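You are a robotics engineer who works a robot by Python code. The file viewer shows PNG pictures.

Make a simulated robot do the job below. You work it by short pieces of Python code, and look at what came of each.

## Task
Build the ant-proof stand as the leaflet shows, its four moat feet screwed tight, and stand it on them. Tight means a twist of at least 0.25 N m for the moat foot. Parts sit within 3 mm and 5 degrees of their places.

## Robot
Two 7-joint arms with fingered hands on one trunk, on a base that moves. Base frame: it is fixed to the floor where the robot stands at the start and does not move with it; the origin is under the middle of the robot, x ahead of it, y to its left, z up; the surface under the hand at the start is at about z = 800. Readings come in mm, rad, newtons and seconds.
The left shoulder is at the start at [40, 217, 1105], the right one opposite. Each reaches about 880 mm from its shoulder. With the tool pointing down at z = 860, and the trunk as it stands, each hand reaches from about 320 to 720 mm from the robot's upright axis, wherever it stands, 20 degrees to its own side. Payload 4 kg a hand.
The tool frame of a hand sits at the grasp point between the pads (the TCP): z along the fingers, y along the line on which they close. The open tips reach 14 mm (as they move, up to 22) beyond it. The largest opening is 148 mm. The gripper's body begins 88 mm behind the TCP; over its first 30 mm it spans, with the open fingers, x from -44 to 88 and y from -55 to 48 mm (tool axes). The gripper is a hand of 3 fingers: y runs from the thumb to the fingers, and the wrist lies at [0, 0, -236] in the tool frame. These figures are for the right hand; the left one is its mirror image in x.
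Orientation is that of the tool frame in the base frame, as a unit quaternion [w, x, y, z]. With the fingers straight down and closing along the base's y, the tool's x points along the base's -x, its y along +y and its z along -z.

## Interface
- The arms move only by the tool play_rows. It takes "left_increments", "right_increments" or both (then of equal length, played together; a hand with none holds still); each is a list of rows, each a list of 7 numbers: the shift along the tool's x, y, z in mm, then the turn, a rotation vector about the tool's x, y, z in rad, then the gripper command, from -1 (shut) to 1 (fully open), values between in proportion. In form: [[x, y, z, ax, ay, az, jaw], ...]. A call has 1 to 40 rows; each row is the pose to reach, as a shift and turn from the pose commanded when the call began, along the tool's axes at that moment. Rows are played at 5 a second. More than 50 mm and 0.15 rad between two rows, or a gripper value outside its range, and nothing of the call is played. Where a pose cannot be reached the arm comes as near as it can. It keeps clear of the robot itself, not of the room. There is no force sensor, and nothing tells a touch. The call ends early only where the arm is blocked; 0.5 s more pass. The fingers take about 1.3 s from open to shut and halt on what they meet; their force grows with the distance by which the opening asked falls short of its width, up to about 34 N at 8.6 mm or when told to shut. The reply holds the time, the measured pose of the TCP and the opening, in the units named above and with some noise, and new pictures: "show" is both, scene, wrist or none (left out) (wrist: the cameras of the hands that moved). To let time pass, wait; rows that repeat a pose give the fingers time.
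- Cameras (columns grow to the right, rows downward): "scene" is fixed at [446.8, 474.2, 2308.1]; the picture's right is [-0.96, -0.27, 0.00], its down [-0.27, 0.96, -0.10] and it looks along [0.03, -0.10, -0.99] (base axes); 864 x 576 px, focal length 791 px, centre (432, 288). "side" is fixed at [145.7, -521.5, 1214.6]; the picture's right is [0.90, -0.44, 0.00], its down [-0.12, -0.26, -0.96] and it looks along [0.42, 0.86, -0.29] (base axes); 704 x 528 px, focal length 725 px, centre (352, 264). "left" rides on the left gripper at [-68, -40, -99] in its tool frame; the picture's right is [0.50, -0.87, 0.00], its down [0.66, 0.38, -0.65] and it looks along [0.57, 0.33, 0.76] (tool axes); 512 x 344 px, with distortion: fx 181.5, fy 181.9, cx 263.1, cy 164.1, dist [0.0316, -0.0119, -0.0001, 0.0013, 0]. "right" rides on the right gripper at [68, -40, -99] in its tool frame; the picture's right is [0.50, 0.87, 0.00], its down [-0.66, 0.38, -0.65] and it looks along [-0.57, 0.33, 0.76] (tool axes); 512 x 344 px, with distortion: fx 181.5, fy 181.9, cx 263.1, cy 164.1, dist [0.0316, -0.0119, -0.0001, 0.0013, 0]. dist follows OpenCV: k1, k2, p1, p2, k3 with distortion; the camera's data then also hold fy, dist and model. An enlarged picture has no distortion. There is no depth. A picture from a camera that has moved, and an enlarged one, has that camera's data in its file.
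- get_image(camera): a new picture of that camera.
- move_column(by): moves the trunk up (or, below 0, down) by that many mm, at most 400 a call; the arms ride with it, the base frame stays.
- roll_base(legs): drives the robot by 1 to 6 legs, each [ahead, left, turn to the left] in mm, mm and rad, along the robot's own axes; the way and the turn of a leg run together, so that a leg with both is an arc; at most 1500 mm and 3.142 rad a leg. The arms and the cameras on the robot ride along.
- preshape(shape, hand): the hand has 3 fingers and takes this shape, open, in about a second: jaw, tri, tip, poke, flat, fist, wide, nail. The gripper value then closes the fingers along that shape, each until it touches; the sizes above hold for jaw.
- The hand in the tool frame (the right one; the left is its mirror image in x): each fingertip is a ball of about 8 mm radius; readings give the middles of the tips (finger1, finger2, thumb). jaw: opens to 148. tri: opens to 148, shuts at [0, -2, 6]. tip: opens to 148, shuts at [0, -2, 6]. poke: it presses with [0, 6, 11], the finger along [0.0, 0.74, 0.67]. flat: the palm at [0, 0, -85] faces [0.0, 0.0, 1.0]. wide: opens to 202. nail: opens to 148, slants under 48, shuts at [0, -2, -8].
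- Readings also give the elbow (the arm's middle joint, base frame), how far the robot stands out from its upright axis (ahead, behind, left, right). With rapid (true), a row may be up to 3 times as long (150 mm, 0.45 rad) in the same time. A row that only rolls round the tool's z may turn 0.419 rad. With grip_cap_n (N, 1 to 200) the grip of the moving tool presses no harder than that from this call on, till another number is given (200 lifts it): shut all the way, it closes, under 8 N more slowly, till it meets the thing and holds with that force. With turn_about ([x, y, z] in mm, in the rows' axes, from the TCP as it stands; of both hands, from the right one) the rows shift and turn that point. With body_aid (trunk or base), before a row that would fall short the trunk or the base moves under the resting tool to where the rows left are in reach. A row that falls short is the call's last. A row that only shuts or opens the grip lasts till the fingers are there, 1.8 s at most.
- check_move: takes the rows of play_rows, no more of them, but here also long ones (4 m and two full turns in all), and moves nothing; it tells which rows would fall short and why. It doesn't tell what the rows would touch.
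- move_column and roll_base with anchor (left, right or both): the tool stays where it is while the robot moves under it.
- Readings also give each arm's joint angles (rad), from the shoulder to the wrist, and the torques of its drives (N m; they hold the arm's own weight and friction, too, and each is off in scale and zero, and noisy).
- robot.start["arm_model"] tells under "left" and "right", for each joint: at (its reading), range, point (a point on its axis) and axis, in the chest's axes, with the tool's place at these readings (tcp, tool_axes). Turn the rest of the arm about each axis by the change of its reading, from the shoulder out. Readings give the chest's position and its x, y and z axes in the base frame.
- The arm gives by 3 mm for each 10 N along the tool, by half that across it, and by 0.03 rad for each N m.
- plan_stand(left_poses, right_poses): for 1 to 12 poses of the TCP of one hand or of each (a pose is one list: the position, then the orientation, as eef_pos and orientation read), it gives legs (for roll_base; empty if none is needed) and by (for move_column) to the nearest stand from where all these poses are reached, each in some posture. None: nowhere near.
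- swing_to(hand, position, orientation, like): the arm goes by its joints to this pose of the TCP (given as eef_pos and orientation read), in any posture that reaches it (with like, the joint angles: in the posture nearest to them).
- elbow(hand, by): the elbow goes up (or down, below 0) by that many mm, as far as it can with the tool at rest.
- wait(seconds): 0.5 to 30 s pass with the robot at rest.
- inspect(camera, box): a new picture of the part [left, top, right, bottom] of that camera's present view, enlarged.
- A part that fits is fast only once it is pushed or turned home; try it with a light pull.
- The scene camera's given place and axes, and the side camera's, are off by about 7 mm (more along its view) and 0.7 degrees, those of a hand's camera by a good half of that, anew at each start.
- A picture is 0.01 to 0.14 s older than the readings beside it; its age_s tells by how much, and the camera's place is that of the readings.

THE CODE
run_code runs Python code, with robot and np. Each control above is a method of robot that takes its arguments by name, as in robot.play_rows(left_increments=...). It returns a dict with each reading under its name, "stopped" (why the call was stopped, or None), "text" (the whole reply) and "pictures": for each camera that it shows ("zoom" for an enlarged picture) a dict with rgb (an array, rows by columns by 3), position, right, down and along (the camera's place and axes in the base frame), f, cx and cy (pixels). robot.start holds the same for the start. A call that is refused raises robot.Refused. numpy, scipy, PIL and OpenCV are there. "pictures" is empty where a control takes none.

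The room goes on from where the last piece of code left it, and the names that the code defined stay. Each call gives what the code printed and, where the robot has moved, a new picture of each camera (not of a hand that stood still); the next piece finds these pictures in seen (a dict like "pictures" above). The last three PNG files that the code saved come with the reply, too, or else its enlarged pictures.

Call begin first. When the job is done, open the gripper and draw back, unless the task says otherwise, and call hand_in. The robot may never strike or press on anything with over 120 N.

Request:
begin()

```text
The code runs in /workdir/runs/start0.
t: 0.0
left_eef_pos: [381.3, 398.0, 1071.4]
left_orientation: [0.0, 0.0, 1.0, 0.0]
left_gripper_width: 148.0
left_shape: jaw
left_fingertips: [[-70.4, 41.0, 5.6], [70.5, 40.7, 6.4], [-0.6, -82.5, 6.3]]
left_joint angles: [-0.195, 2.264, 0.304, 1.888, -1.426, 1.691, -1.644]
left_joint torques: [9.05, 10.12, 4.38, -3.68, 0.12, -0.11, 0.1]
left_elbow: [116.3, 493.6, 1337.2]
right_eef_pos: [443.6, 88.7, 1119.8]
right_orientation: [-0.001, 0.001, 1.0, -0.001]
right_gripper_width: 147.8
right_shape: jaw
right_fingertips: [[71.0, 40.7, 5.4], [-72.4, 41.3, 6.0], [-0.9, -82.0, 6.4]]
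right_joint angles: [2.005, -0.056, -1.349, 1.236, -2.119, 2.4, 2.058]
right_joint torques: [23.63, 4.08, 5.68, -1.95, 0.2, -0.02, 0.26]
right_elbow: [366.6, -165.3, 1262.6]
trunk travel left (down, up): [-275.0, 231.0]
robot x, y, heading: [4.1, 0.9, 0.0]
stands out: [526.0, 276.0, 575.0, 276.0]
chest position: [3.4, 1.3, 1104.1]
chest axes: [[1.0, 0.0, -0.0038], [0.0, 1.0, -0.0021], [0.0038, 0.0021, 1.0]]
at 0 s; pictures: scene, right, left, side
```

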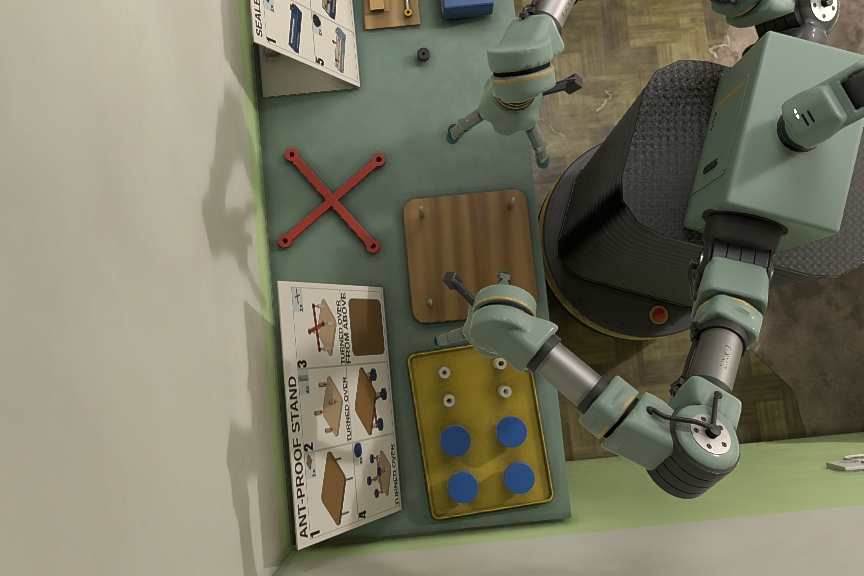

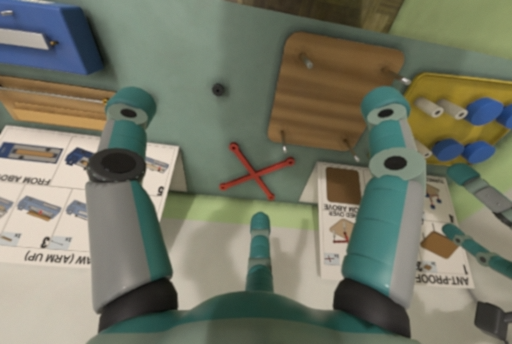

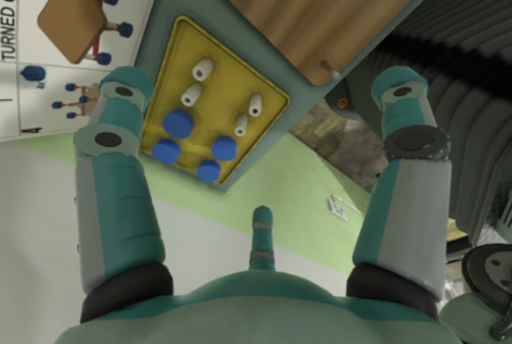

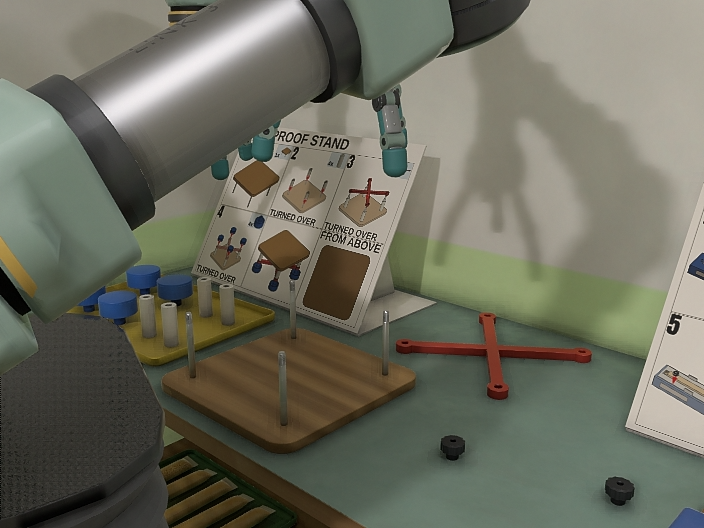

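```python
from PIL import Image
import cv2, json
print(robot.start.keys())
print(json.dumps(robot.start['arm_model'],default=lambda o:o.tolist()))
r=robot.inspect(camera='scene',box=[265,270,415,560])
Image.fromarray(r['pictures']['zoom']['rgb']).rotate(-90,expand=True).save('a.png')
print(r['pictures']['zoom']['rgb'].shape, {k:v for k,v in r['pictures']['zoom'].items() if k!='rgb'})
r=robot.inspect(camera='side',box=[180,120,440,340])
Image.fromarray(r['pictures']['zoom']['rgb']).save('b.png')
r=robot.inspect(camera='side',box=[60,240,300,420])
Image.fromarray(r['pictures']['zoom']['rgb']).save('c.png')
```

```text
dict_keys(['stopped', 'text', 't', 'left_eef_pos', 'left_orientation', 'left_gripper_width', 'left_shape', 'left_fingertips', 'left_joint angles', 'left_joint torques', 'left_elbow', 'right_eef_pos', 'right_orientation', 'right_gripper_width', 'right_shape', 'right_fingertips', 'right_joint angles', 'right_joint torques', 'right_elbow', 'trunk travel left (down, up)', 'robot x, y, heading', 'stands out', 'chest position', 'chest axes', 'pictures', 'arm_model'])
{"left": {"at": [-0.1946, 2.26317, 0.30316, 1.88827, -1.42541, 1.6921, -1.64375], "range": [[-1.15192, 2.96706], [-0.40143, 2.56563], [-2.56563, 2.56563], [0.03491, 2.51327], [-2.86234, 2.86234], [-2.86234, 2.86234], [-3.00197, 3.00197]], "point": [[35.8, 144.1, 1.3], [35.8, 214.2, 1.4], [49.0, 298.4, 70.3], [109.5, 489.1, 232.3], [201.6, 471.9, 236.9], [370.4, 392.3, 207.8], [370.9, 392.5, 152.8]], "axis": [[0.0, -1.0, -0.0021], [0.9818, 0.0004, -0.1897], [-0.1211, -0.7684, -0.6284], [0.1538, 0.6109, -0.7766], [-0.8938, 0.4211, 0.1542], [-0.0669, 0.8616, 0.5031], [-0.0078, -0.004, 1.0]], "slides": [false, false, false, false, false, false, false], "tcp": [372.3, 393.3, -27.9], "tool_axes": [[-1.0, 0.0002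, -0.0078], [0.0002, 1.0, 0.004], [0.0078, 0.004, -1.0]]}, "right": {"at": [2.00556, -0.05637, -1.34931, 1.23517, -2.11883, 2.4, 2.05809], "range": [[-1.15192, 2.96706], [-0.40143, 2.56563], [-2.56563, 2.56563], [0.03491, 2.51327], [-2.86234, 2.86234], [-2.86234, 2.86234], [-3.00197, 3.00197]], "point": [[35.8, -148.7, 0.7], [35.8, -218.9, 0.5], [134.8, -212.8, 47.0], [361.6, -169.3, 160.7], [403.2, -94.1, 198.3], [433.9, 83.0, 256.4], [434.2, 83.3, 201.4]], "axis": [[0.0, -1.0, -0.0021], [0.4246, 0.0019, -0.9054], [0.9039, 0.0555, 0.424], [-0.403, -0.2212, 0.8881], [0.1626, 0.9376, 0.3073], [-0.4026, 0.767, -0.4996], [0.0059, 0.0039, -1.0]], "slides": [false, false, false, false, false, false, false], "tcp": [435.3, 84.0, 20.7], "tool_axes": [[-1.0, 0.0, -0.0059], [-0.0001, 1.0, 0.0039], [0.0059, 0.0039, -1.0]]}}
(576, 864, 3) {'position': array([ 446.8,  474.2, 2308.1]), 'right': array([-0.9633, -0.2684,  0.    ]), 'down': array([-0.2671,  0.9585, -0.0997]), 'along': array([ 0.0268, -0.0961, -0.995 ]), 'f': 1571.6, 'cx': 614.7, 'cy': 35.8, 'age_s': 0.093}
at 0 s; pictures: a.png, b.png, c.png
```

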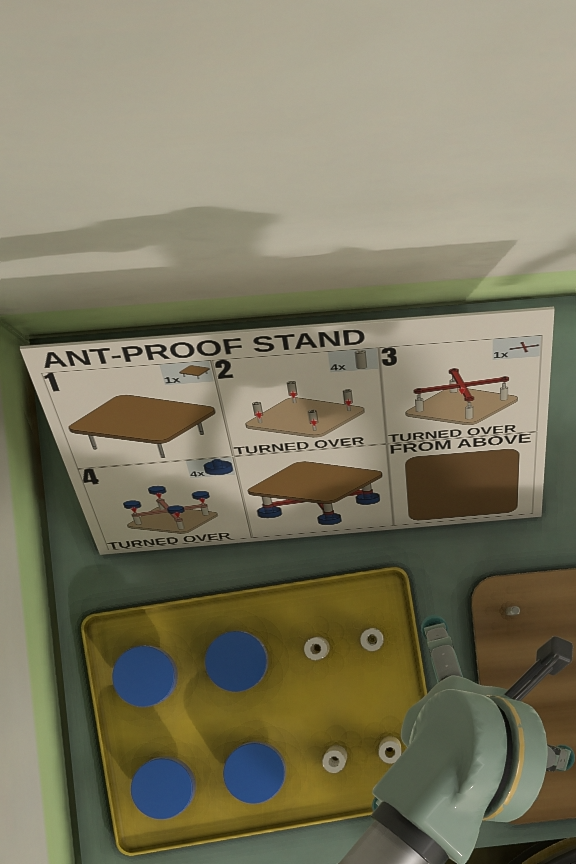

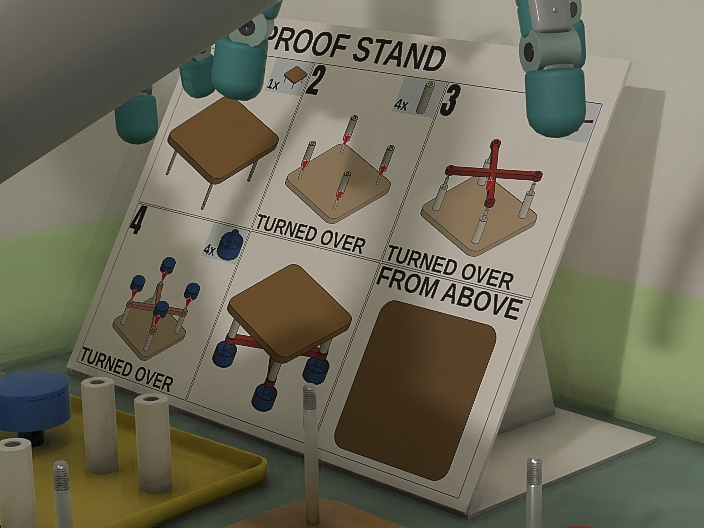

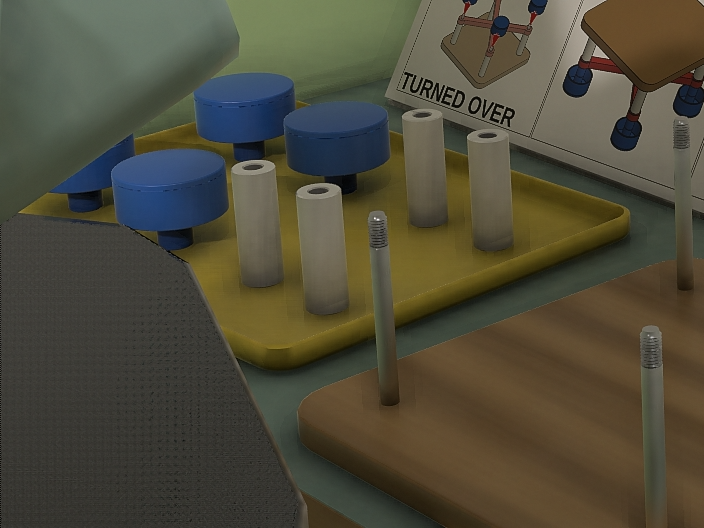

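```python
def zoom(cam,box,name=None,rot=0):
    r=robot.inspect(camera=cam,box=box)
    p=r['pictures']['zoom']
    if name:
        im=Image.fromarray(p['rgb'])
        if rot: im=im.rotate(rot,expand=True)
        im.save(name)
    return p
p=zoom('side',[190,200,320,300],'a.png')
p=zoom('side',[275,145,405,245],'b.png')
p=zoom('side',[380,300,610,410],'c.png')
print(robot.start['pictures']['right'].keys(), {k:v for k,v in robot.start['pictures']['right'].items() if k!='rgb'})
```

```text
dict_keys(['position', 'right', 'down', 'along', 'f', 'cx', 'cy', 'fy', 'dist', 'model', 'age_s', 'rgb']) {'position': array([ 374.9,   48.8, 1218.1]), 'right': array([-0.5006,  0.8656, -0.    ]), 'down': array([0.6572, 0.3801, 0.6509]), 'along': array([ 0.5635,  0.3258, -0.7591]), 'f': 181.5, 'cx': 263.1, 'cy': 164.1, 'fy': 181.9, 'dist': array([ 0.0316, -0.0119, -0.0001,  0.0013,  0.    ]), 'model': 'radial', 'age_s': 0.098}
at 0 s; pictures: a.png, b.png, c.png
```

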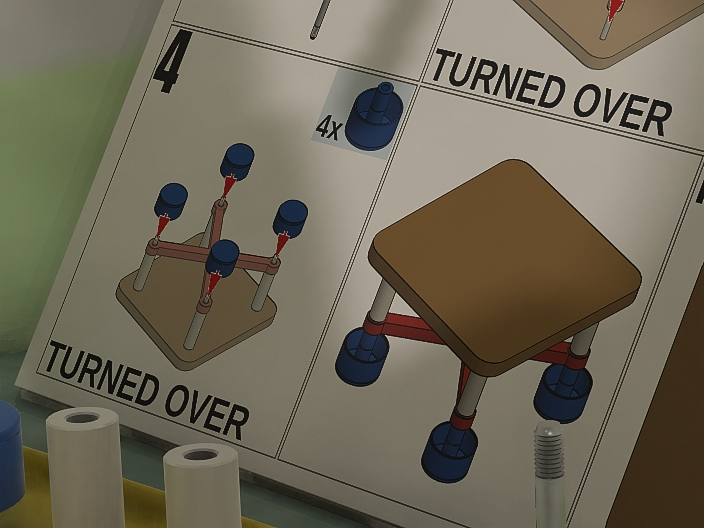

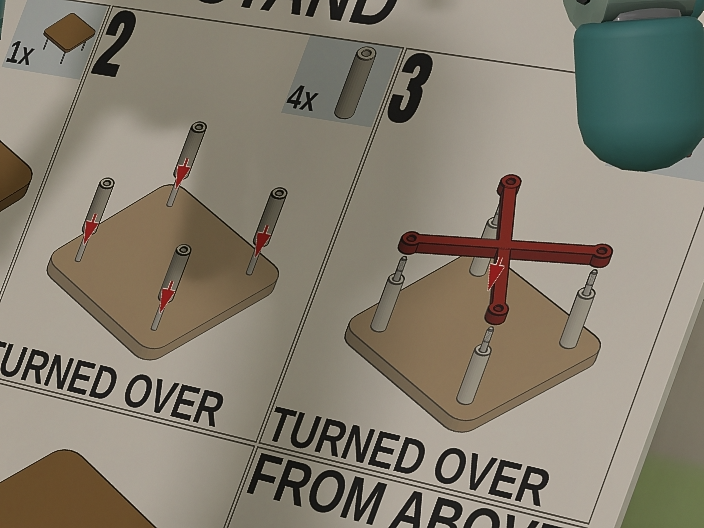

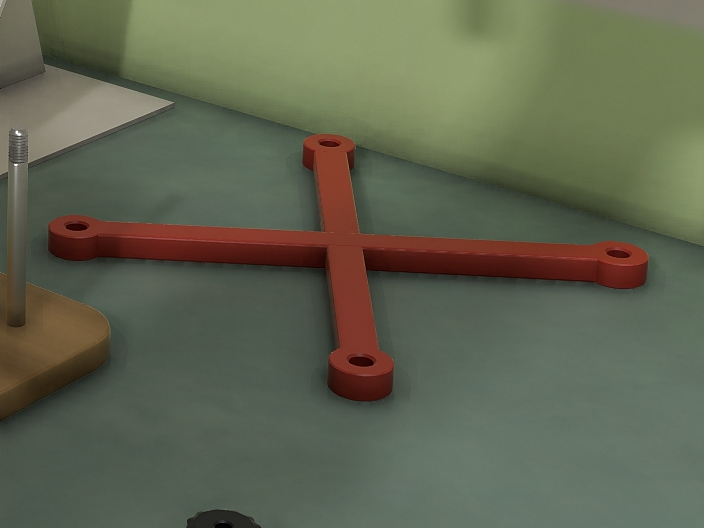

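```python
from scipy.spatial.transform import Rotation as Rot
from scipy.optimize import least_squares
np.set_printoptions(precision=2,suppress=True,linewidth=160)
def q2R(q): return Rot.from_quat([q[1],q[2],q[3],q[0]]).as_matrix()
def R2q(R):
    q=Rot.from_matrix(R).as_quat(); return [float(q[3]),float(q[0]),float(q[1]),float(q[2])]
def camR(p): return np.array([p['right'],p['down'],p['along']],float)
def ray(p,u,v):
    f=p['f']; fy=p.get('fy',f)
    if p.get('dist') is not None and np.any(np.array(p['dist'])!=0):
        K=np.array([[f,0,p['cx']],[0,fy,p['cy']],[0,0,1.]])
        x,y=cv2.undistortPoints(np.array([[[u,v]]],float),K,np.array(p['dist'],float))[0,0]
    else: x,y=(u-p['cx'])/f,(v-p['cy'])/fy
    d=camR(p).T@np.array([x,y,1.]); return np.array(p['position'],float),d/np.linalg.norm(d)
def proj(p,P):
    P=np.atleast_2d(np.array(P,float)); c=(P-np.array(p['position']))@camR(p).T
    x,y=c[:,0]/c[:,2],c[:,1]/c[:,2]
    if p.get('dist') is not None:
        k1,k2,p1,p2,k3=p['dist']; r2=x*x+y*y; k=1+k1*r2+k2*r2*r2+k3*r2**3
        x,y=x*k+2*p1*x*y+p2*(r2+2*x*x), y*k+p1*(r2+2*y*y)+2*p2*x*y
    return np.stack([p['f']*x+p['cx'],p.get('fy',p['f'])*y+p['cy']],1).squeeze()
def onz(p,u,v,z):
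    o,d=ray(p,u,v); return o+d*(z-o[2])/d[2]
def tri(rays):
    A=np.zeros((3,3));b=np.zeros(3)
    for o,d in rays:
        M=np.eye(3)-np.outer(d,d);A+=M;b+=M@o
    P=np.linalg.solve(A,b)
    return P,[round(float(np.linalg.norm(np.cross(P-o,d))),2) for o,d in rays]
S0=robot.start['pictures']
sc,sd=S0['scene'],S0['side']
for n,a,b in [('stud near right',(512,200),(282,352)),('stud far right',(420,207),(386,311)),('stud far left',(428,300),(292,280)),('cross',(332,201),(491,349)),('crossA',(381,159),(497,387)),('crossB',(291,154),(583,351)),('crossC',(284,242),(487,315)),('crossD',(374,246),(404,342)),('knob',(423,54),(452,441)),('sl',(444,372),(227,285)),('sl',(449,401),(205,278)),('sl',(500,364),(169,303)),('sl',(505,392),(147,295)),('foot',(455,440),(175,279)),('foot',(511,431),(118,297)),('foot',(462,487),(143,269))]:
    print(n,tri([ray(sc,*a),ray(sd,*b)]))
pa=zoom('scene',[390,170,560,340],'a.png')
pb=zoom('scene',[260,135,410,265],'b.png')
pc=zoom('side',[150,270,430,460],'c.png')
```

```text
stud near right (array([388.72, 146.83, 906.86]), [0.16, 0.16])
stud far right (array([544.62, 203.93, 908.66]), [0.14, 0.14])
stud far left (array([485.14, 361.88, 910.85]), [0.41, 0.41])
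cross (array([716.85, 220.15, 819.9 ]), [1.16, 1.16])
crossA (array([648.96, 116.76, 823.2 ]), [1.45, 1.45])
crossB (array([818.03, 153.52, 823.56]), [1.65, 1.65])
crossC (array([782.22, 320.74, 824.48]), [1.95, 1.95])
crossD (array([615.39, 282.74, 825.24]), [1.57, 1.57])
knob (array([556.51, -46.71, 878.9 ]), [69.99, 69.99])
sl (array([424.74, 476.18, 878.41]), [0.96, 0.96])
sl (array([403.28, 523.3 , 878.75]), [1.92, 1.92])
sl (array([330.98, 435.53, 877.96]), [0.4, 0.4])
sl (array([309.7 , 481.32, 878.62]), [0.7, 0.7])
foot (array([372.62, 588.37, 862.74]), [0.66, 0.66])
foot (array([278.81, 546.1 , 860.04]), [0.17, 0.17])
foot (array([337.8 , 665.15, 862.91]), [0.07, 0.07])
at 0 s; pictures: a.png, b.png, c.png
```

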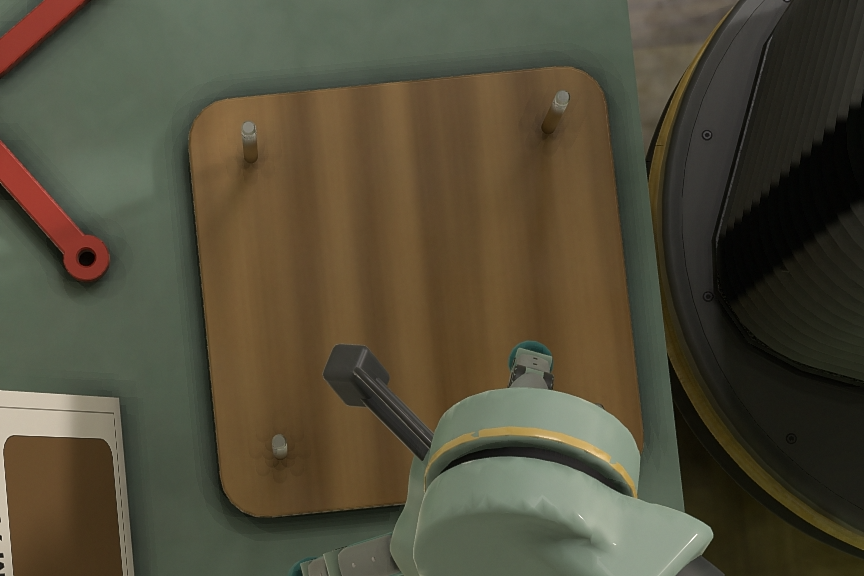

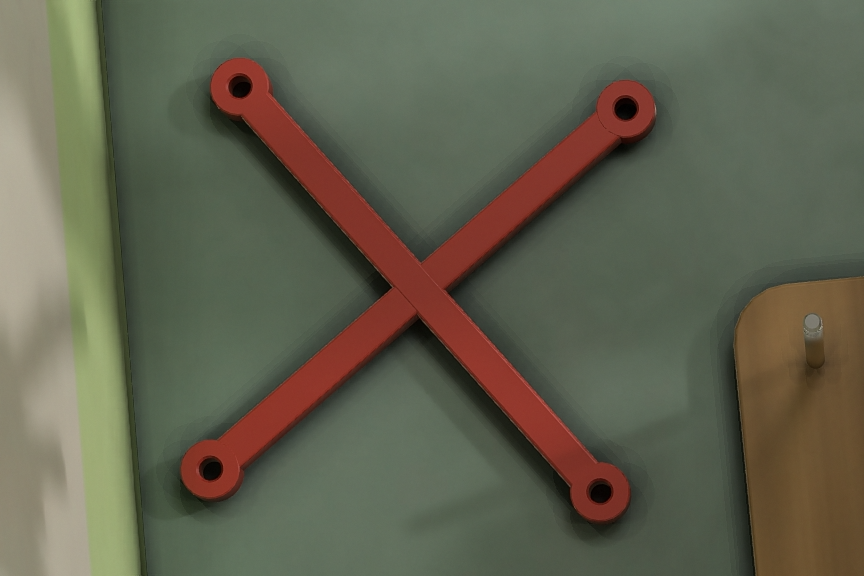

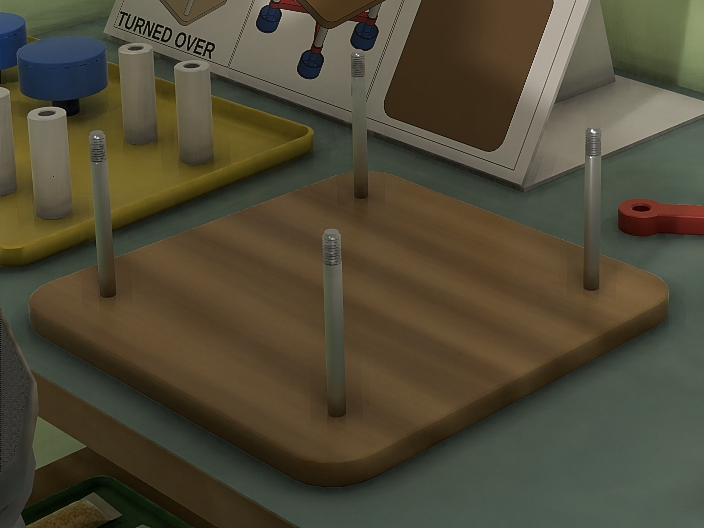

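```python
L=[robot.wait(seconds=0.5) for i in range(8)]
print(L[0]['text'])
for h in ['left','right']:
    P=np.array([r[h+'_eef_pos'] for r in L]); print(h,P.mean(0),P.std(0))
    Q=np.array([r[h+'_orientation'] for r in L]); print(Q.mean(0)*1000,Q.std(0)*1000)
    T=np.array([r[h+'_joint torques'] for r in L]); print(T.mean(0),T.std(0)*100)
    T=np.array([r[h+'_joint angles'] for r in L]); print(T.std(0)*1000)
print(repr(L[0]['right_eef_pos']),repr(L[0]['right_orientation']),repr(L[0]['right_joint torques']))
for j in [0.5,0,-0.3,-0.6,-0.8,-1]:
    r=robot.play_rows(right_increments=[[0,0,0,0,0,0,j]]*2,show='none')
    print(j,r['t'],r['right_gripper_width'],r['right_fingertips'])
r=robot.play_rows(right_increments=[[0,0,0,0,0,0,-0.7]]*2,show='none')
p=zoom('side',[230,0,490,200],'a.png')
```

```text
t: 0.5
left_eef_pos: [380.9, 397.6, 1071.7]
left_orientation: [-0.001, 0.0, 1.0, -0.001]
left_gripper_width: 148.0
left_shape: jaw
left_fingertips: [[-70.4, 41.0, 5.6], [70.5, 40.7, 6.4], [-0.6, -82.5, 6.3]]
left_joint angles: [-0.194, 2.264, 0.304, 1.888, -1.424, 1.693, -1.644]
left_joint torques: [9.39, 10.79, 4.03, -3.09, 0.1, -0.03, 0.08]
left_elbow: [116.5, 493.1, 1336.1]
right_eef_pos: [443.3, 88.4, 1119.6]
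right_orientation: [-0.002, 0.001, 1.0, -0.001]
right_gripper_width: 147.8
right_shape: jaw
right_fingertips: [[71.0, 40.7, 5.4], [-72.4, 41.3, 6.0], [-0.9, -82.0, 6.4]]
right_joint angles: [2.005, -0.056, -1.349, 1.236, -2.119, 2.402, 2.058]
right_joint torques: [23.63, 4.55, 5.55, -1.52, 0.17, -0.01, 0.23]
right_elbow: [366.6, -165.3, 1262.6]
trunk travel left (down, up): [-275.0, 231.0]
robot x, y, heading: [4.1, 0.9, 0.0]
stands out: [526.0, 276.0, 575.0, 276.0]
chest position: [3.4, 1.3, 1104.1]
chest axes: [[1.0, 0.0, -0.0038], [0.0, 1.0, -0.0021], [0.0038, 0.0021, 1.0]]
left [ 381.16  398.3  1071.24] [0.1  0.26 0.18]
[  -1.    0. 1000.   -1.] [0. 0. 0. 0.]
[ 9.19 10.36  4.16 -3.19  0.11 -0.08  0.08] [25.69 30.79 17.9  13.2   2.15  3.69  1.69]
[0.43 0.66 0.66 0.33 0.66 0.   0.66]
right [ 443.39   88.4  1119.67] [0.03 0.   0.04]
[  -2.    1. 1000.   -1.] [0. 0. 0. 0.]
[23.52  4.35  5.57 -1.84  0.2  -0.03  0.26] [ 9.64 14.08 12.41 18.46  2.11  1.41  1.32]
[0. 0. 0. 0. 0. 0. 0.]
[443.3, 88.4, 1119.6] [-0.002, 0.001, 1.0, -0.001] [23.63, 4.55, 5.55, -1.52, 0.17, -0.01, 0.23]
0.5 6.4 108.0 [[54.9, 31.1, 6.7], [-54.4, 30.8, 6.1], [0.0, -62.8, 6.0]]
0 7.8 73.1 [[38.7, 21.5, 5.6], [-38.1, 22.8, 6.5], [0.7, -45.1, 6.0]]
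-0.3 9.1 52.5 [[29.4, 15.6, 6.2], [-28.9, 17.2, 6.0], [0.2, -33.6, 5.9]]
-0.6 10.7 28.5 [[18.7, 11.4, 6.0], [-18.9, 10.5, 6.4], [0.3, -23.1, 5.5]]
-0.8 12.2 15.7 [[13.3, 8.2, 5.4], [-13.2, 7.7, 4.4], [-0.1, -16.0, 6.0]]
-1 13.4 0.0 [[4.9, 2.6, 5.9], [-5.0, 3.2, 5.0], [0.3, -5.3, 5.1]]
at 15 s; pictures: scene, right, side, a.png
```

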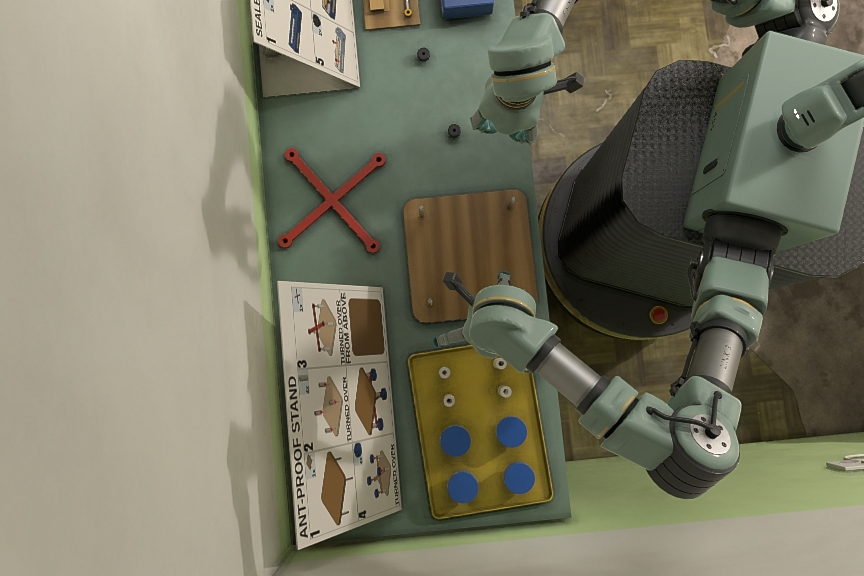

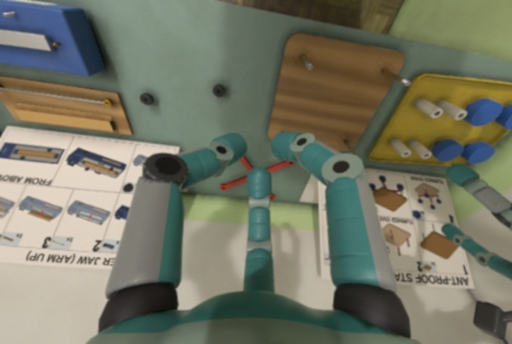

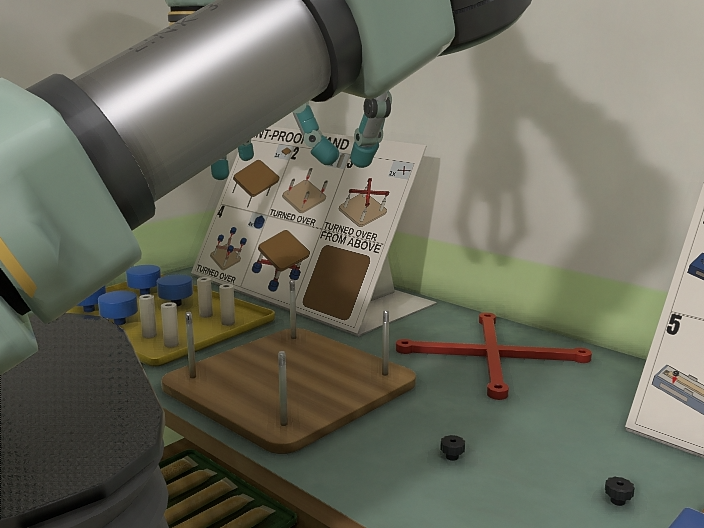

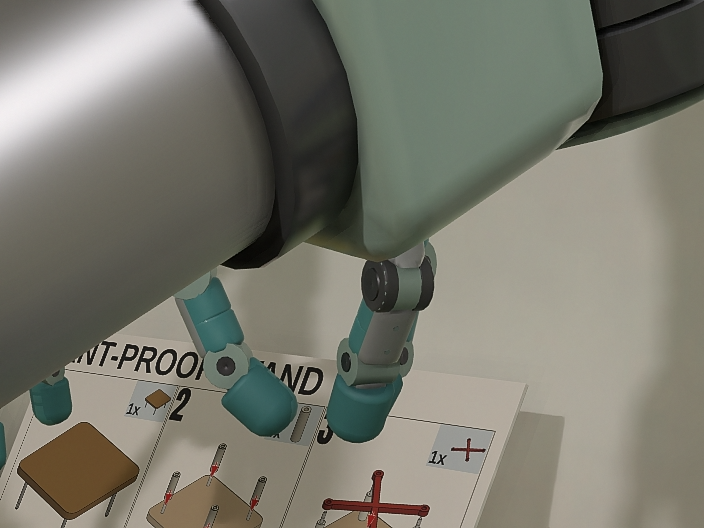

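```python
th=np.radians(20.3); U=np.array([np.cos(th),np.sin(th),0]); V=np.array([-np.sin(th),np.cos(th),0]); Z=np.array([0,0,1.])
def uv(P): P=np.array(P); return np.array([P@U,P@V,P[2]])
def fromuv(u,v,z): return U*u+V*v+Z*z
for n,a,z in [('wallfloor',(572,461),0),('wallfloor',(860,436),0),('tab fl',(571,520),808),('tab f',(533,190),808),('tab f',(515,10),808),('tab bl',(295,545),808),('tab b',(262,140),808),('knob',(454,131),825),('knob',(423,54),825),('leaf',(384,287),808),('leaf',(400,512),808),('leaf top',(278,282),980),('leaf2',(360,86),808),('leaf2',(263,96),808),('tray',(409,355),815),('tray',(552,500),815),('tray',(432,519),815),('blue',(493,12),840),('base front',(538,230),250),('column',(560,240),800)]:
    P=onz(sc,*a,z); print(n,P,uv(P))
for n,a,b in [('leaf top r',(278,282),(426,146)),('leaf bot r',(384,287),(358,333)),('leaf bot l',(400,512),(191,274)),('knob',(454,131),(452,441)),('knob',(423,54),(620,484))]:
    P,e=tri([ray(sc,*a),ray(sd,*b)]); print(n,P,uv(P),e)
AM=robot.start['arm_model']
def fk(h,q,r):
    m=AM[h]; Rt=np.eye(3); t=np.zeros(3); pts=[];axs=[]
    for i in range(7):
        p=Rt@np.array(m['point'][i])+t; a=Rt@np.array(m['axis'][i]); a/=np.linalg.norm(a)
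        pts.append(p);axs.append(a)
        Ri=Rot.from_rotvec(a*(q[i]-m['at'][i])).as_matrix()
        Rt=Ri@Rt; t=Ri@(t-p)+p
    C=np.array(r['chest axes']).T; c=np.array(r['chest position'])
    tcp=C@(Rt@np.array(m['tcp'])+t)+c
    R=C@Rt@np.array(m['tool_axes']).T
    return tcp,R,np.array(pts)@C.T+c,np.array(axs)@C.T
r=robot.wait(seconds=0.5)
for h in ['left','right']:
    o=fk(h,r[h+'_joint angles'],r); print(o[0],r[h+'_eef_pos']); print(o[1]); print(o[2])
```

```text
wallfloor [-11.79 623.95   0.  ] [205.41 589.28   0.  ]
wallfloor [-792.33  333.02    0.  ] [-627.58  587.23    0.  ]
tab fl [123.52 675.99 808.  ] [350.38 591.14 808.  ]
tab f [350.51  93.98 808.  ] [361.35 -33.46 808.  ]
tab f [ 477.42 -246.17  808.  ] [ 362.36 -396.52  808.  ]
tab bl [602.78 856.27 808.  ] [862.42 593.96 808.  ]
tab b [882.7 139.7 808. ] [ 876.34 -175.21  808.  ]
knob [527.42  27.49 825.  ] [ 504.2 -157.2  825. ]
knob [ 626.12 -104.12  825.  ] [ 551.11 -314.87  825.  ]
leaf [575.83 352.02 808.  ] [662.19 130.38 808.  ]
leaf [432.35 747.01 808.  ] [664.66 550.61 808.  ]
leaf top [735.73 405.9  980.  ] [830.85 125.44 980.  ]
leaf2 [729.37 -15.28 808.  ] [ 678.77 -267.37  808.  ]
leaf2 [906.26  54.91 808.  ] [ 869.02 -262.91  808.  ]
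tray [494.69 463.57 815.  ] [624.79 263.16 815.  ]
tray [167.91 649.55 815.  ] [382.83 550.96 815.  ]
tray [372.19 742.04 815.  ] [606.52 566.83 815.  ]
blue [ 516.68 -215.51  840.  ] [ 409.82 -381.37  840.  ]
base front [274.55  52.64 250.  ] [275.76 -45.88 250.  ]
column [274.75 172.78 800.  ] [317.63  66.73 800.  ]
leaf top r [ 718.17  409.13 1073.62] [ 815.5   134.56 1073.62] [3.15, 3.15]
leaf bot r [577.4  351.83 820.05] [663.6  129.66 820.05] [2.84, 2.84]
leaf bot l [433.66 744.76 818.65] [665.11 548.05 818.65] [1.25, 1.25]
knob [527.38  28.3  827.93] [ 504.45 -156.43  827.93] [0.14, 0.14]
knob [ 625.82 -103.26  827.06] [ 551.12 -313.97  827.06] [0.07, 0.07]
[ 375.56  395.15 1073.56] [381.2, 398.4, 1071.2]
[[-1.  0.  0.]
 [ 0.  1.  0.]
 [-0.  0. -1.]]
[[  39.2   145.4  1104.96]
 [  39.21  215.5  1104.91]
 [  52.68  299.93 1173.48]
 [ 113.82  491.19 1334.58]
 [ 205.97  474.18 1338.84]
 [ 374.8   394.81 1309.28]
 [ 375.03  394.86 1254.27]]
[ 437.83   83.61 1123.68] [443.0, 87.9, 1120.6]
[[-1. -0.  0.]
 [-0.  1.  0.]
 [-0.  0. -1.]]
[[  39.2  -147.4  1104.98]
 [  39.2  -217.6  1104.92]
 [ 138.34 -211.88 1151.19]
 [ 365.57 -169.25 1264.35]
 [ 407.11  -93.91 1301.73]
 [ 437.64   83.37 1359.39]
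 [ 437.66   83.49 1304.39]]
at 15 s; pictures: scene, side
```

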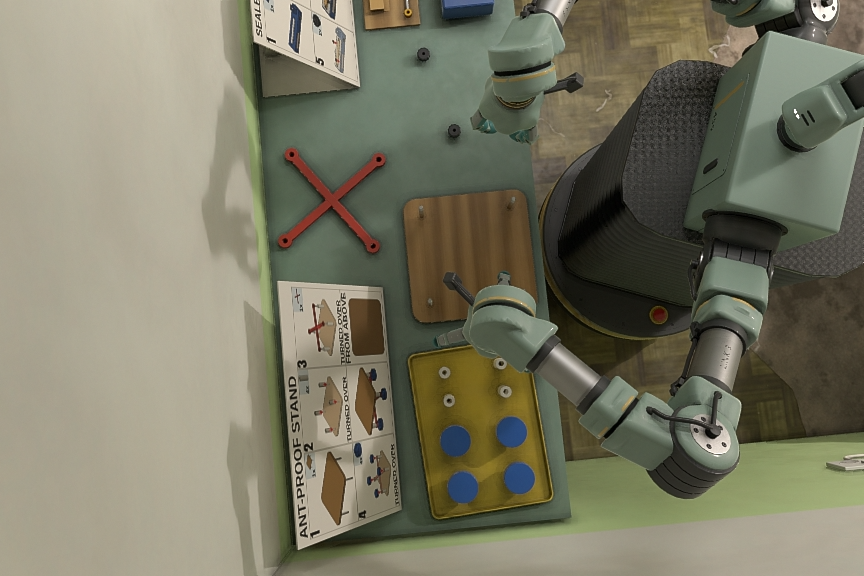

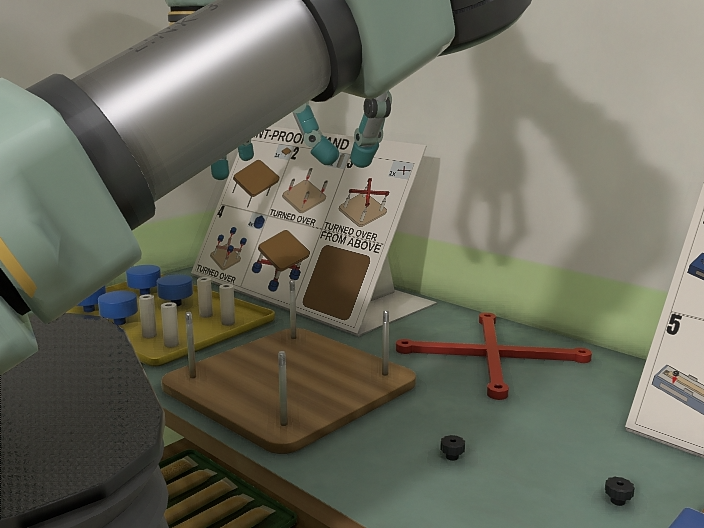

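```python
def Rz(a): return Rot.from_rotvec([0,0,a]).as_matrix()
def Rd(deg): return Rz(np.radians(deg))@np.diag([-1.,1,-1])
cmd={}; jaw={'left':1.0,'right':-0.7}; last={}
def meas(h,r=None):
    r=r or last['r']; return np.array(r[h+'_eef_pos'],float),q2R(r[h+'_orientation'])
def sync(hs=('left','right')):
    r=robot.wait(seconds=0.5); last['r']=r
    for h in hs: cmd[h]=meas(h,r)
sync()
def rel(h,p,R,j):
    p0,R0=cmd[h]
    return [float(x) for x in (*(R0.T@(p-p0)),*Rot.from_matrix(R0.T@R).as_rotvec(),j)]
def interp(p0,R0,p1,R1,n):
    w=Rot.from_matrix(R0.T@R1).as_rotvec()
    return [(p0+(p1-p0)*k/n,R0@Rot.from_rotvec(w*k/n).as_matrix()) for k in range(1,n+1)]
def nsteps(p0,R0,p1,R1,step,astep):
    return max(1,int(np.ceil(np.linalg.norm(p1-p0)/step-1e-9)),int(np.ceil(Rot.from_matrix(R0.T@R1).magnitude()/astep-1e-9)))
def play(seqs,show='none',**kw):
    # seqs: {hand:[(p,R,j),...]}
    n=len(next(iter(seqs.values()))); r=None
    for k in range(0,n,40):
        a={h+'_increments':[rel(h,*s) for s in seqs[h][k:k+40]] for h in seqs}
        r=robot.play_rows(show=show,**a,**kw); last['r']=r
        for h in seqs:
            s=seqs[h][k:k+40][-1]; cmd[h]=(np.array(s[0],float),s[1]); jaw[h]=s[2]
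        if r['stopped']:
            print('STOPPED',r['stopped'])
            for h in seqs: cmd[h]=meas(h,r)
            break
    return r
def rep(h,r=None):
    r=r or last['r']; p,R=meas(h,r); pc,Rc=cmd[h]
    print(h,'t',r['t'],'p',p,'err',p-pc,'rot(mrad,base)',Rot.from_matrix(R@Rc.T).as_rotvec()*1000,'w',r[h+'_gripper_width'],'\n   q',r[h+'_joint angles'],'tq',r[h+'_joint torques'],'elb uv',uv(r[h+'_elbow']))
def go(h,p=None,R=None,j=None,step=25,astep=0.12,hold=0,quiet=False,**kw):
    p0,R0=cmd[h]; p=p0 if p is None else np.array(p,float); R=R0 if R is None else R; j=jaw[h] if j is None else j
    n=nsteps(p0,R0,p,R,step,astep)
    s=[(a,b,j) for a,b in interp(p0,R0,p,R,n)]; s+= [s[-1]]*hold
    r=play({h:s},**kw)
    if not quiet: rep(h)
    return r
def chk(h,poses):
    r=robot.check_move(**{h+'_increments':[rel(h,np.array(p,float),R,jaw[h]) for p,R in poses]}); print(r['text']); return r
SL=[np.array(x,float) for x in [(424.7,476.2,878),(403.3,523.3,878),(331,435.5,878),(309.7,481.3,878)]]
chk('left',[((424,476,980),Rd(0)),((424,476,870),Rd(0))])
chk('left',[((338,665,980),Rd(0)),((338,665,850),Rd(0))])
chk('left',[((717,220,900),Rd(0)),((717,220,820),Rd(0))])
chk('right',[((717,220,900),Rd(0)),((717,220,820),Rd(0))])
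go('left',(370,470,980),Rd(0),j=0.3)
```

```text
every row is in reach
left fingertips at the last pose, as now bent (base frame): [[494.0, 516.0, 866.0], [352.0, 516.0, 866.0], [423.0, 393.0, 865.0]]
every row is in reach
left fingertips at the last pose, as now bent (base frame): [[408.0, 705.0, 846.0], [266.0, 705.0, 846.0], [337.0, 582.0, 846.0]]
left hand would fall short: row 1, 2 (row 1: joint 1, 2 at its end (1 is at the shoulder); short by 152.0 mm and 0.0 rad; no clear posture reaches the last pose from here; it does with the base 100.0 mm ahead and 0.0 to the left; it does with the tool turned by [0.0, -0.524, 0.0] rad about the base axes; with body_aid the robot looks for a place from which the rows are in reach)
left fingertips at the last pose, as now bent (base frame): [[787.0, 260.0, 816.0], [645.0, 260.0, 816.0], [716.0, 137.0, 816.0]]
right hand would fall short: row 1, 2 (row 1: joint 2 at its end (1 is at the shoulder); short by 225.0 mm and 0.0 rad; no clear posture reaches the last pose from here; it does with the base 300.0 mm ahead and 0.0 to the left; with body_aid the robot looks for a place from which the rows are in reach)
right fingertips at the last pose, as now bent (base frame): [[701.0, 230.0, 816.0], [733.0, 230.0, 816.0], [717.0, 202.0, 816.0]]
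left t 18.0 p [369.7 470.1 982.2] err [-0.3  0.1  2.2] rot(mrad,base) [-2.  2.  0.] w 95.6 
   q [-0.168, 2.075, 0.087, 1.911, -1.592, 1.576, -1.686] tq [8.85, 13.53, 4.43, -2.1, 0.13, 0.02, 0.04] elb uv [ 280.36  465.34 1276.2 ]
at 18 s; pictures: scene, left, side
```

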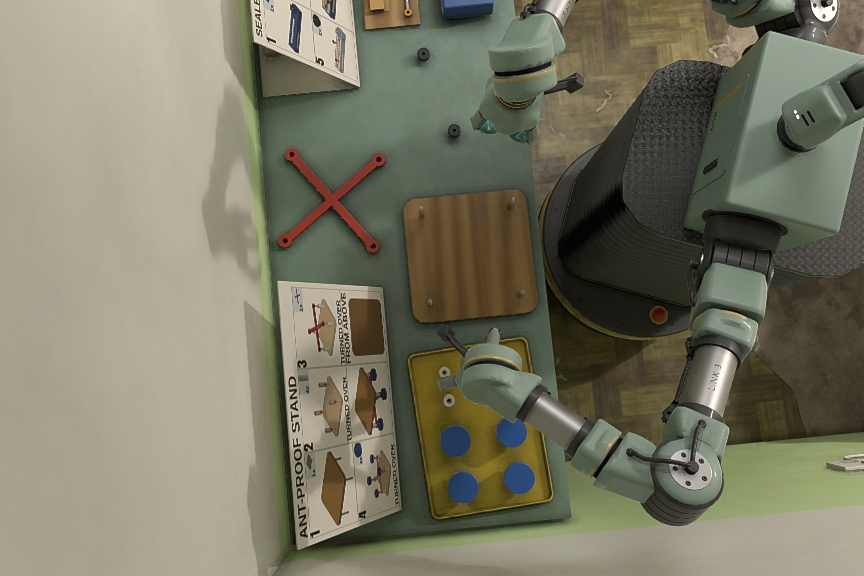

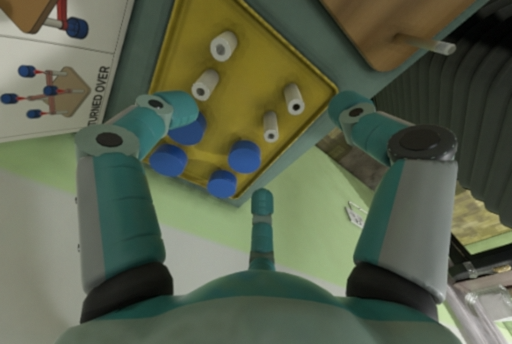

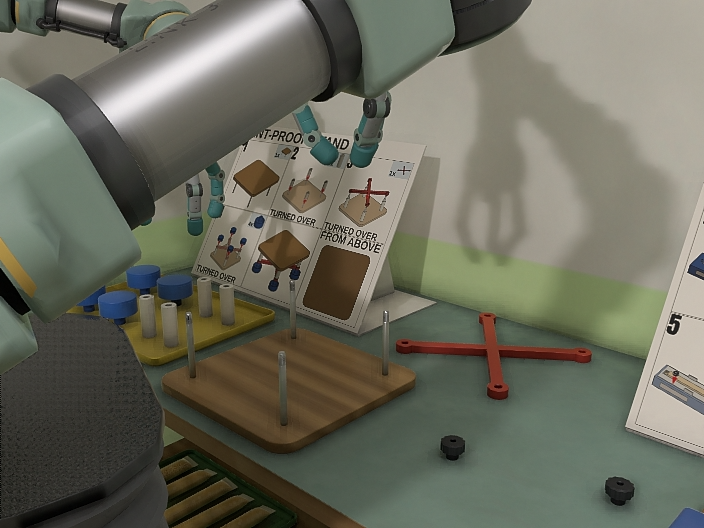

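```python
def zat(cam,P,half=45,name=None,base=None):
    b=base or robot.get_image(camera=cam)['pictures'][cam]
    u,v=proj(b,P); H,W=b['rgb'].shape[:2]
    hw=half*W/H
    return zoom(cam,[int(max(0,u-hw)),int(max(0,v-half)),int(min(W,u+hw)),int(min(H,v+half))],name)
r=robot.wait(seconds=0.5); last['r']=r; rep('left')
p=zoom('left',[175,20,325,150],'a.png'); print({k:v for k,v in p.items() if k!='rgb'},p['rgb'].shape)
print(proj(p,SL))
p2=zoom('left',[370,10,470,80],'b.png'); print({k:v for k,v in p2.items() if k!='rgb'})
p3=zoom('scene',[400,185,550,335],'c.png')
```

```text
left t 18.5 p [369.7 470.2 982.3] err [-0.3  0.2  2.3] rot(mrad,base) [-2.  2.  0.] w 95.6 
   q [-0.168, 2.075, 0.087, 1.911, -1.592, 1.576, -1.688] tq [8.66, 13.47, 4.54, -2.22, 0.11, -0.06, 0.13] elb uv [ 280.36  465.34 1276.2 ]
{'position': array([ 437.3,  431.1, 1081.2]), 'right': array([-0.5 , -0.87,  0.  ]), 'down': array([-0.66,  0.38,  0.65]), 'along': array([-0.57,  0.33, -0.76]), 'f': 491.2, 'cx': 291.1, 'cy': 383.3, 'age_s': 0.097} (346, 512, 3)
[[198.91  82.77]
 [138.6  200.5 ]
 [403.1  243.09]
 [331.84 322.15]]
{'position': array([ 437.3,  431.1, 1081.2]), 'right': array([-0.5 , -0.87,  0.  ]), 'down': array([-0.66,  0.38,  0.65]), 'along': array([-0.57,  0.33, -0.76]), 'f': 910.7, 'cx': -513.9, 'cy': 756.4, 'age_s': 0.097}
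at 19 s; pictures: scene, side, a.png, b.png, c.png
```

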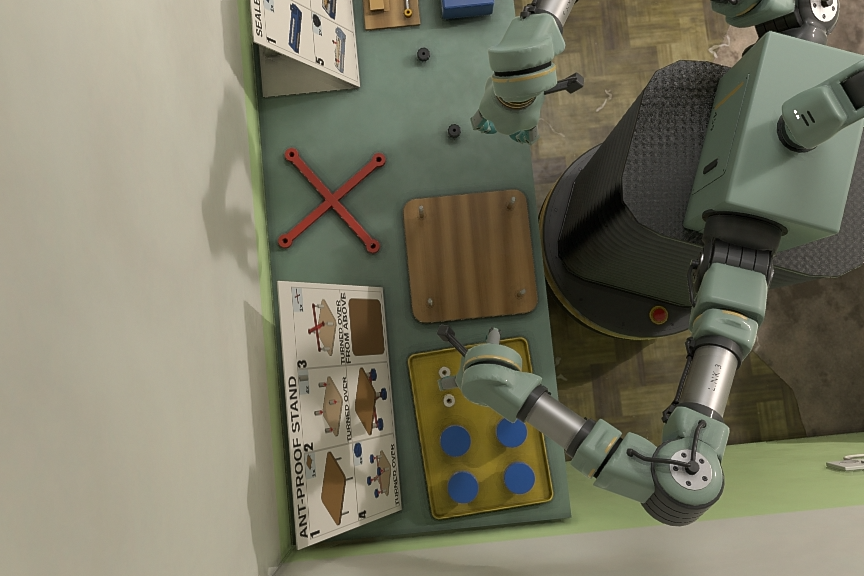

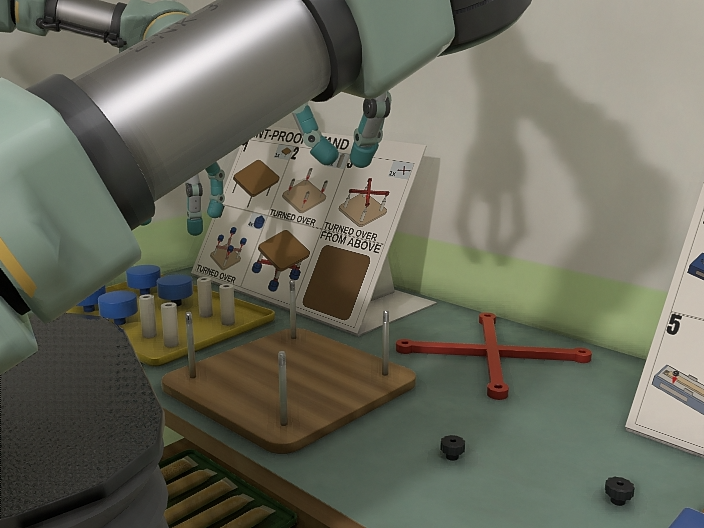

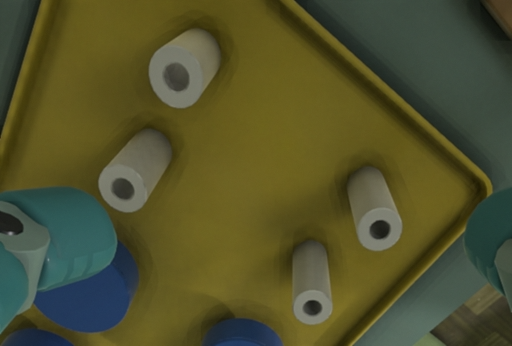

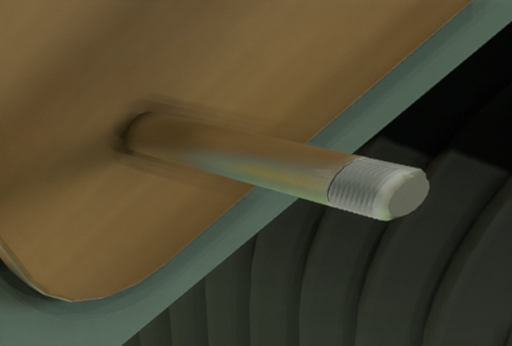

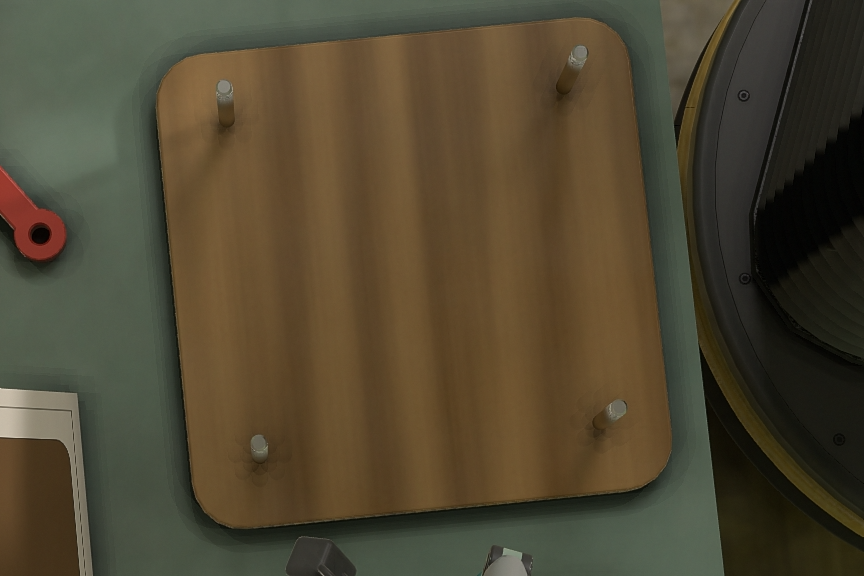

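```python
from scipy.ndimage import map_coordinates, gaussian_filter
def rectify(p,P0,half=20,res=0.1):
    n=int(2*half/res)+1; g=np.linspace(-half,half,n); X,Y=np.meshgrid(g,-g)
    P=np.stack([X.ravel()+P0[0],Y.ravel()+P0[1],np.full(X.size,P0[2])],1)
    q=proj(p,P).astype(np.float32)
    return cv2.remap(p['rgb'],q[:,0].reshape(n,n),q[:,1].reshape(n,n),cv2.INTER_LINEAR,borderMode=cv2.BORDER_REPLICATE)
def findcirc(p,P0,rads,search=12,res=0.1,signs=None,chan=None):
    # rads: radii; signs +1: brighter outside
    half=search+max(rads)+3
    im=rectify(p,P0,half,res); g=im.astype(float).mean(2) if chan is None else chan(im.astype(float))
    g=gaussian_filter(np.log(g+10),0.25/res); gy,gx=np.gradient(g)
    mag=np.hypot(gx,gy)+1e-9; sat=np.minimum(mag,0.012)/mag; gx2,gy2=gx*sat,gy*sat
    k=int((max(rads)+2)/res); yy,xx=np.mgrid[-k:k+1,-k:k+1]; rr=np.hypot(xx,yy)+1e-9
    signs=signs or [1]*len(rads)
    w=sum(s*np.exp(-0.5*((rr*res-r0)/0.4)**2)/r0 for r0,s in zip(rads,signs))
    sc_=cv2.filter2D(gx2,-1,w*xx/rr)+cv2.filter2D(gy2,-1,w*yy/rr)
    n=g.shape[0]; c=n//2; s=int(search/res); sub=sc_[c-s:c+s+1,c-s:c+s+1]
    iy,ix=np.unravel_index(sub.argmax(),sub.shape); cx,cy=ix+c-s,iy+c-s
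    rs=list(rads)
    a=np.linspace(0,2*np.pi,90,endpoint=False)
    for it in range(3):
        pts=[]
        for r0,sg in zip(rs,signs):
            t=(r0+np.linspace(-0.9,0.9,37))/res
            v=map_coordinates(g,[cy+np.outer(np.sin(a),t),cx+np.outer(np.cos(a),t)],order=1)
            d=sg*np.gradient(v,axis=1); i=d.argmax(1); ok=(i>1)&(i<35)&(d.max(1)>0.25*np.median(d.max(1)))
            pts.append(np.stack([cx+np.cos(a)*t[i],cy+np.sin(a)*t[i]],1)[ok])
        f=lambda x:np.concatenate([np.hypot(q[:,0]-x[0],q[:,1]-x[1])-x[2+m] for m,q in enumerate(pts)])
        o=least_squares(f,[cx,cy]+[r0/res for r0 in rs],loss='cauchy',f_scale=0.1/res)
        cx,cy=o.x[:2]; rs=list(o.x[2:]*res)
    C=np.array([P0[0]+(cx-c)*res,P0[1]-(cy-c)*res,P0[2]])
    vis=im.copy()
    for r0 in rs: cv2.circle(vis,(int(cx*16),int(cy*16)),int(r0/res*16),(255,0,0),1,cv2.LINE_AA,4)
    return C,rs,float(np.median(np.abs(o.fun))*res),vis
def sheet(ims,name,w=200,cols=4):
    ims=[cv2.resize(i,(w,int(w*i.shape[0]/i.shape[1])),interpolation=cv2.INTER_AREA) for i in ims]
    h=max(i.shape[0] for i in ims); rows=(len(ims)+cols-1)//cols
    S=np.zeros((rows*h,cols*w,3),np.uint8)
    for k,i in enumerate(ims): S[(k//cols)*h:(k//cols)*h+i.shape[0],(k%cols)*w:(k%cols+1)*w]=i
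    Image.fromarray(S).save(name)
OBS=[]; vis=[]
def obs_sleeves(cam):
    b=robot.get_image(camera=cam)['pictures'][cam]
    for i,P in enumerate(SL):
        u,v=proj(b,P)
        if not(15<u<b['rgb'].shape[1]-15 and 10<v<b['rgb'].shape[0]-10): continue
        p=zat(cam,P,half={'left':30,'right':30,'scene':48,'side':44}[cam],base=b)
        C,rs,e,im=findcirc(p,P,[4.6,10],search=14,signs=[1,-1],chan=lambda a:a[...,2])
        OBS.append(dict(cam=cam,name='sl%d'%i,p={k:v for k,v in p.items() if k!='rgb'},px=proj(p,C),e=e,rs=rs))
        cv2.putText(im,str(len(OBS)-1),(5,50),0,2,(255,255,255),3); vis.append(im)
        print(len(OBS)-1,cam,i,C,np.array(rs),round(e,3))
go('left',(370,470,980),Rd(0),j=1,hold=2,quiet=True)
obs_sleeves('left')
for pos,yaw in [((370,480,960),50),((370,480,960),-50),((370,480,950),-110)]:
    go('left',pos,Rd(yaw),hold=3); obs_sleeves('left')
sheet(vis,'a.png')
```

```text
0 left 0 [430.17 482.12 878.  ] [4.33 9.74] 0.049
1 left 1 [410.3  525.61 878.  ] [4.26 9.72] 0.002
2 left 2 [342.03 442.08 878.  ] [4.24 9.74] 0.003
3 left 3 [322.13 485.7  878.  ] [4.25 9.72] 0.047
left t 22.5 p [367.4 479.  962.2] err [-2.6 -1.   2.2] rot(mrad,base) [-0.12 -4.47 -1.71] w 146.8 
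   q [-0.178, 2.028, 0.068, 1.918, -1.644, 1.553, -0.803] tq [8.82, 13.19, 4.81, -1.77, 0.18, 0.01, 0.05] elb uv [ 278.79  476.68 1260.2 ]
4 left 0 [430.13 488.48 878.  ] [4.2  9.54] 0.041
5 left 1 [410.7  531.22 878.  ] [4.28 9.57] 0.054
6 left 2 [343.36 448.92 878.  ] [4.16 9.6 ] 0.003
7 left 3 [324.04 491.85 878.  ] [4.16 9.53] 0.048
left t 26.1 p [369.  478.  961.3] err [-1.  -2.   1.3] rot(mrad,base) [-1.57 -8.09  1.71] w 146.8 
   q [-0.176, 2.054, 0.04, 1.916, -1.604, 1.51, -2.541] tq [8.74, 12.75, 4.92, -2.16, 0.15, -0.07, 0.09] elb uv [ 280.08  472.37 1269.3 ]
8 left 0 [422.99 476.36 878.  ] [4.22 9.59] 0.003
9 left 1 [403.4  519.36 878.  ] [4.17 9.6 ] 0.047
10 left 2 [336.26 436.89 878.  ] [4.23 9.59] 0.009
11 left 3 [316.52 480.06 878.  ] [4.23 9.6 ] 0.004
left t 27.6 p [369.4 478.3 957.7] err [-0.6 -1.7  7.7] rot(mrad,base) [ -0.5   -2.82 580.06] w 146.8 
   q [-0.19, 2.047, 0.047, 1.918, -1.614, 1.506, -3.004] tq [9.0, 13.03, 4.27, -1.76, 0.08, 0.08, 0.08] elb uv [ 282.26  471.35 1264.6 ]
12 left 0 [419.27 476.74 878.  ] [4.19 9.57] 0.005
13 left 1 [399.71 519.76 878.  ] [4.18 9.59] 0.044
14 left 2 [332.71 437.2  878.  ] [4.24 9.58] 0.008
15 left 3 [313.01 480.24 878.  ] [4.22 9.58] 0.002
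at 28 s; pictures: scene, left, side, a.png
```

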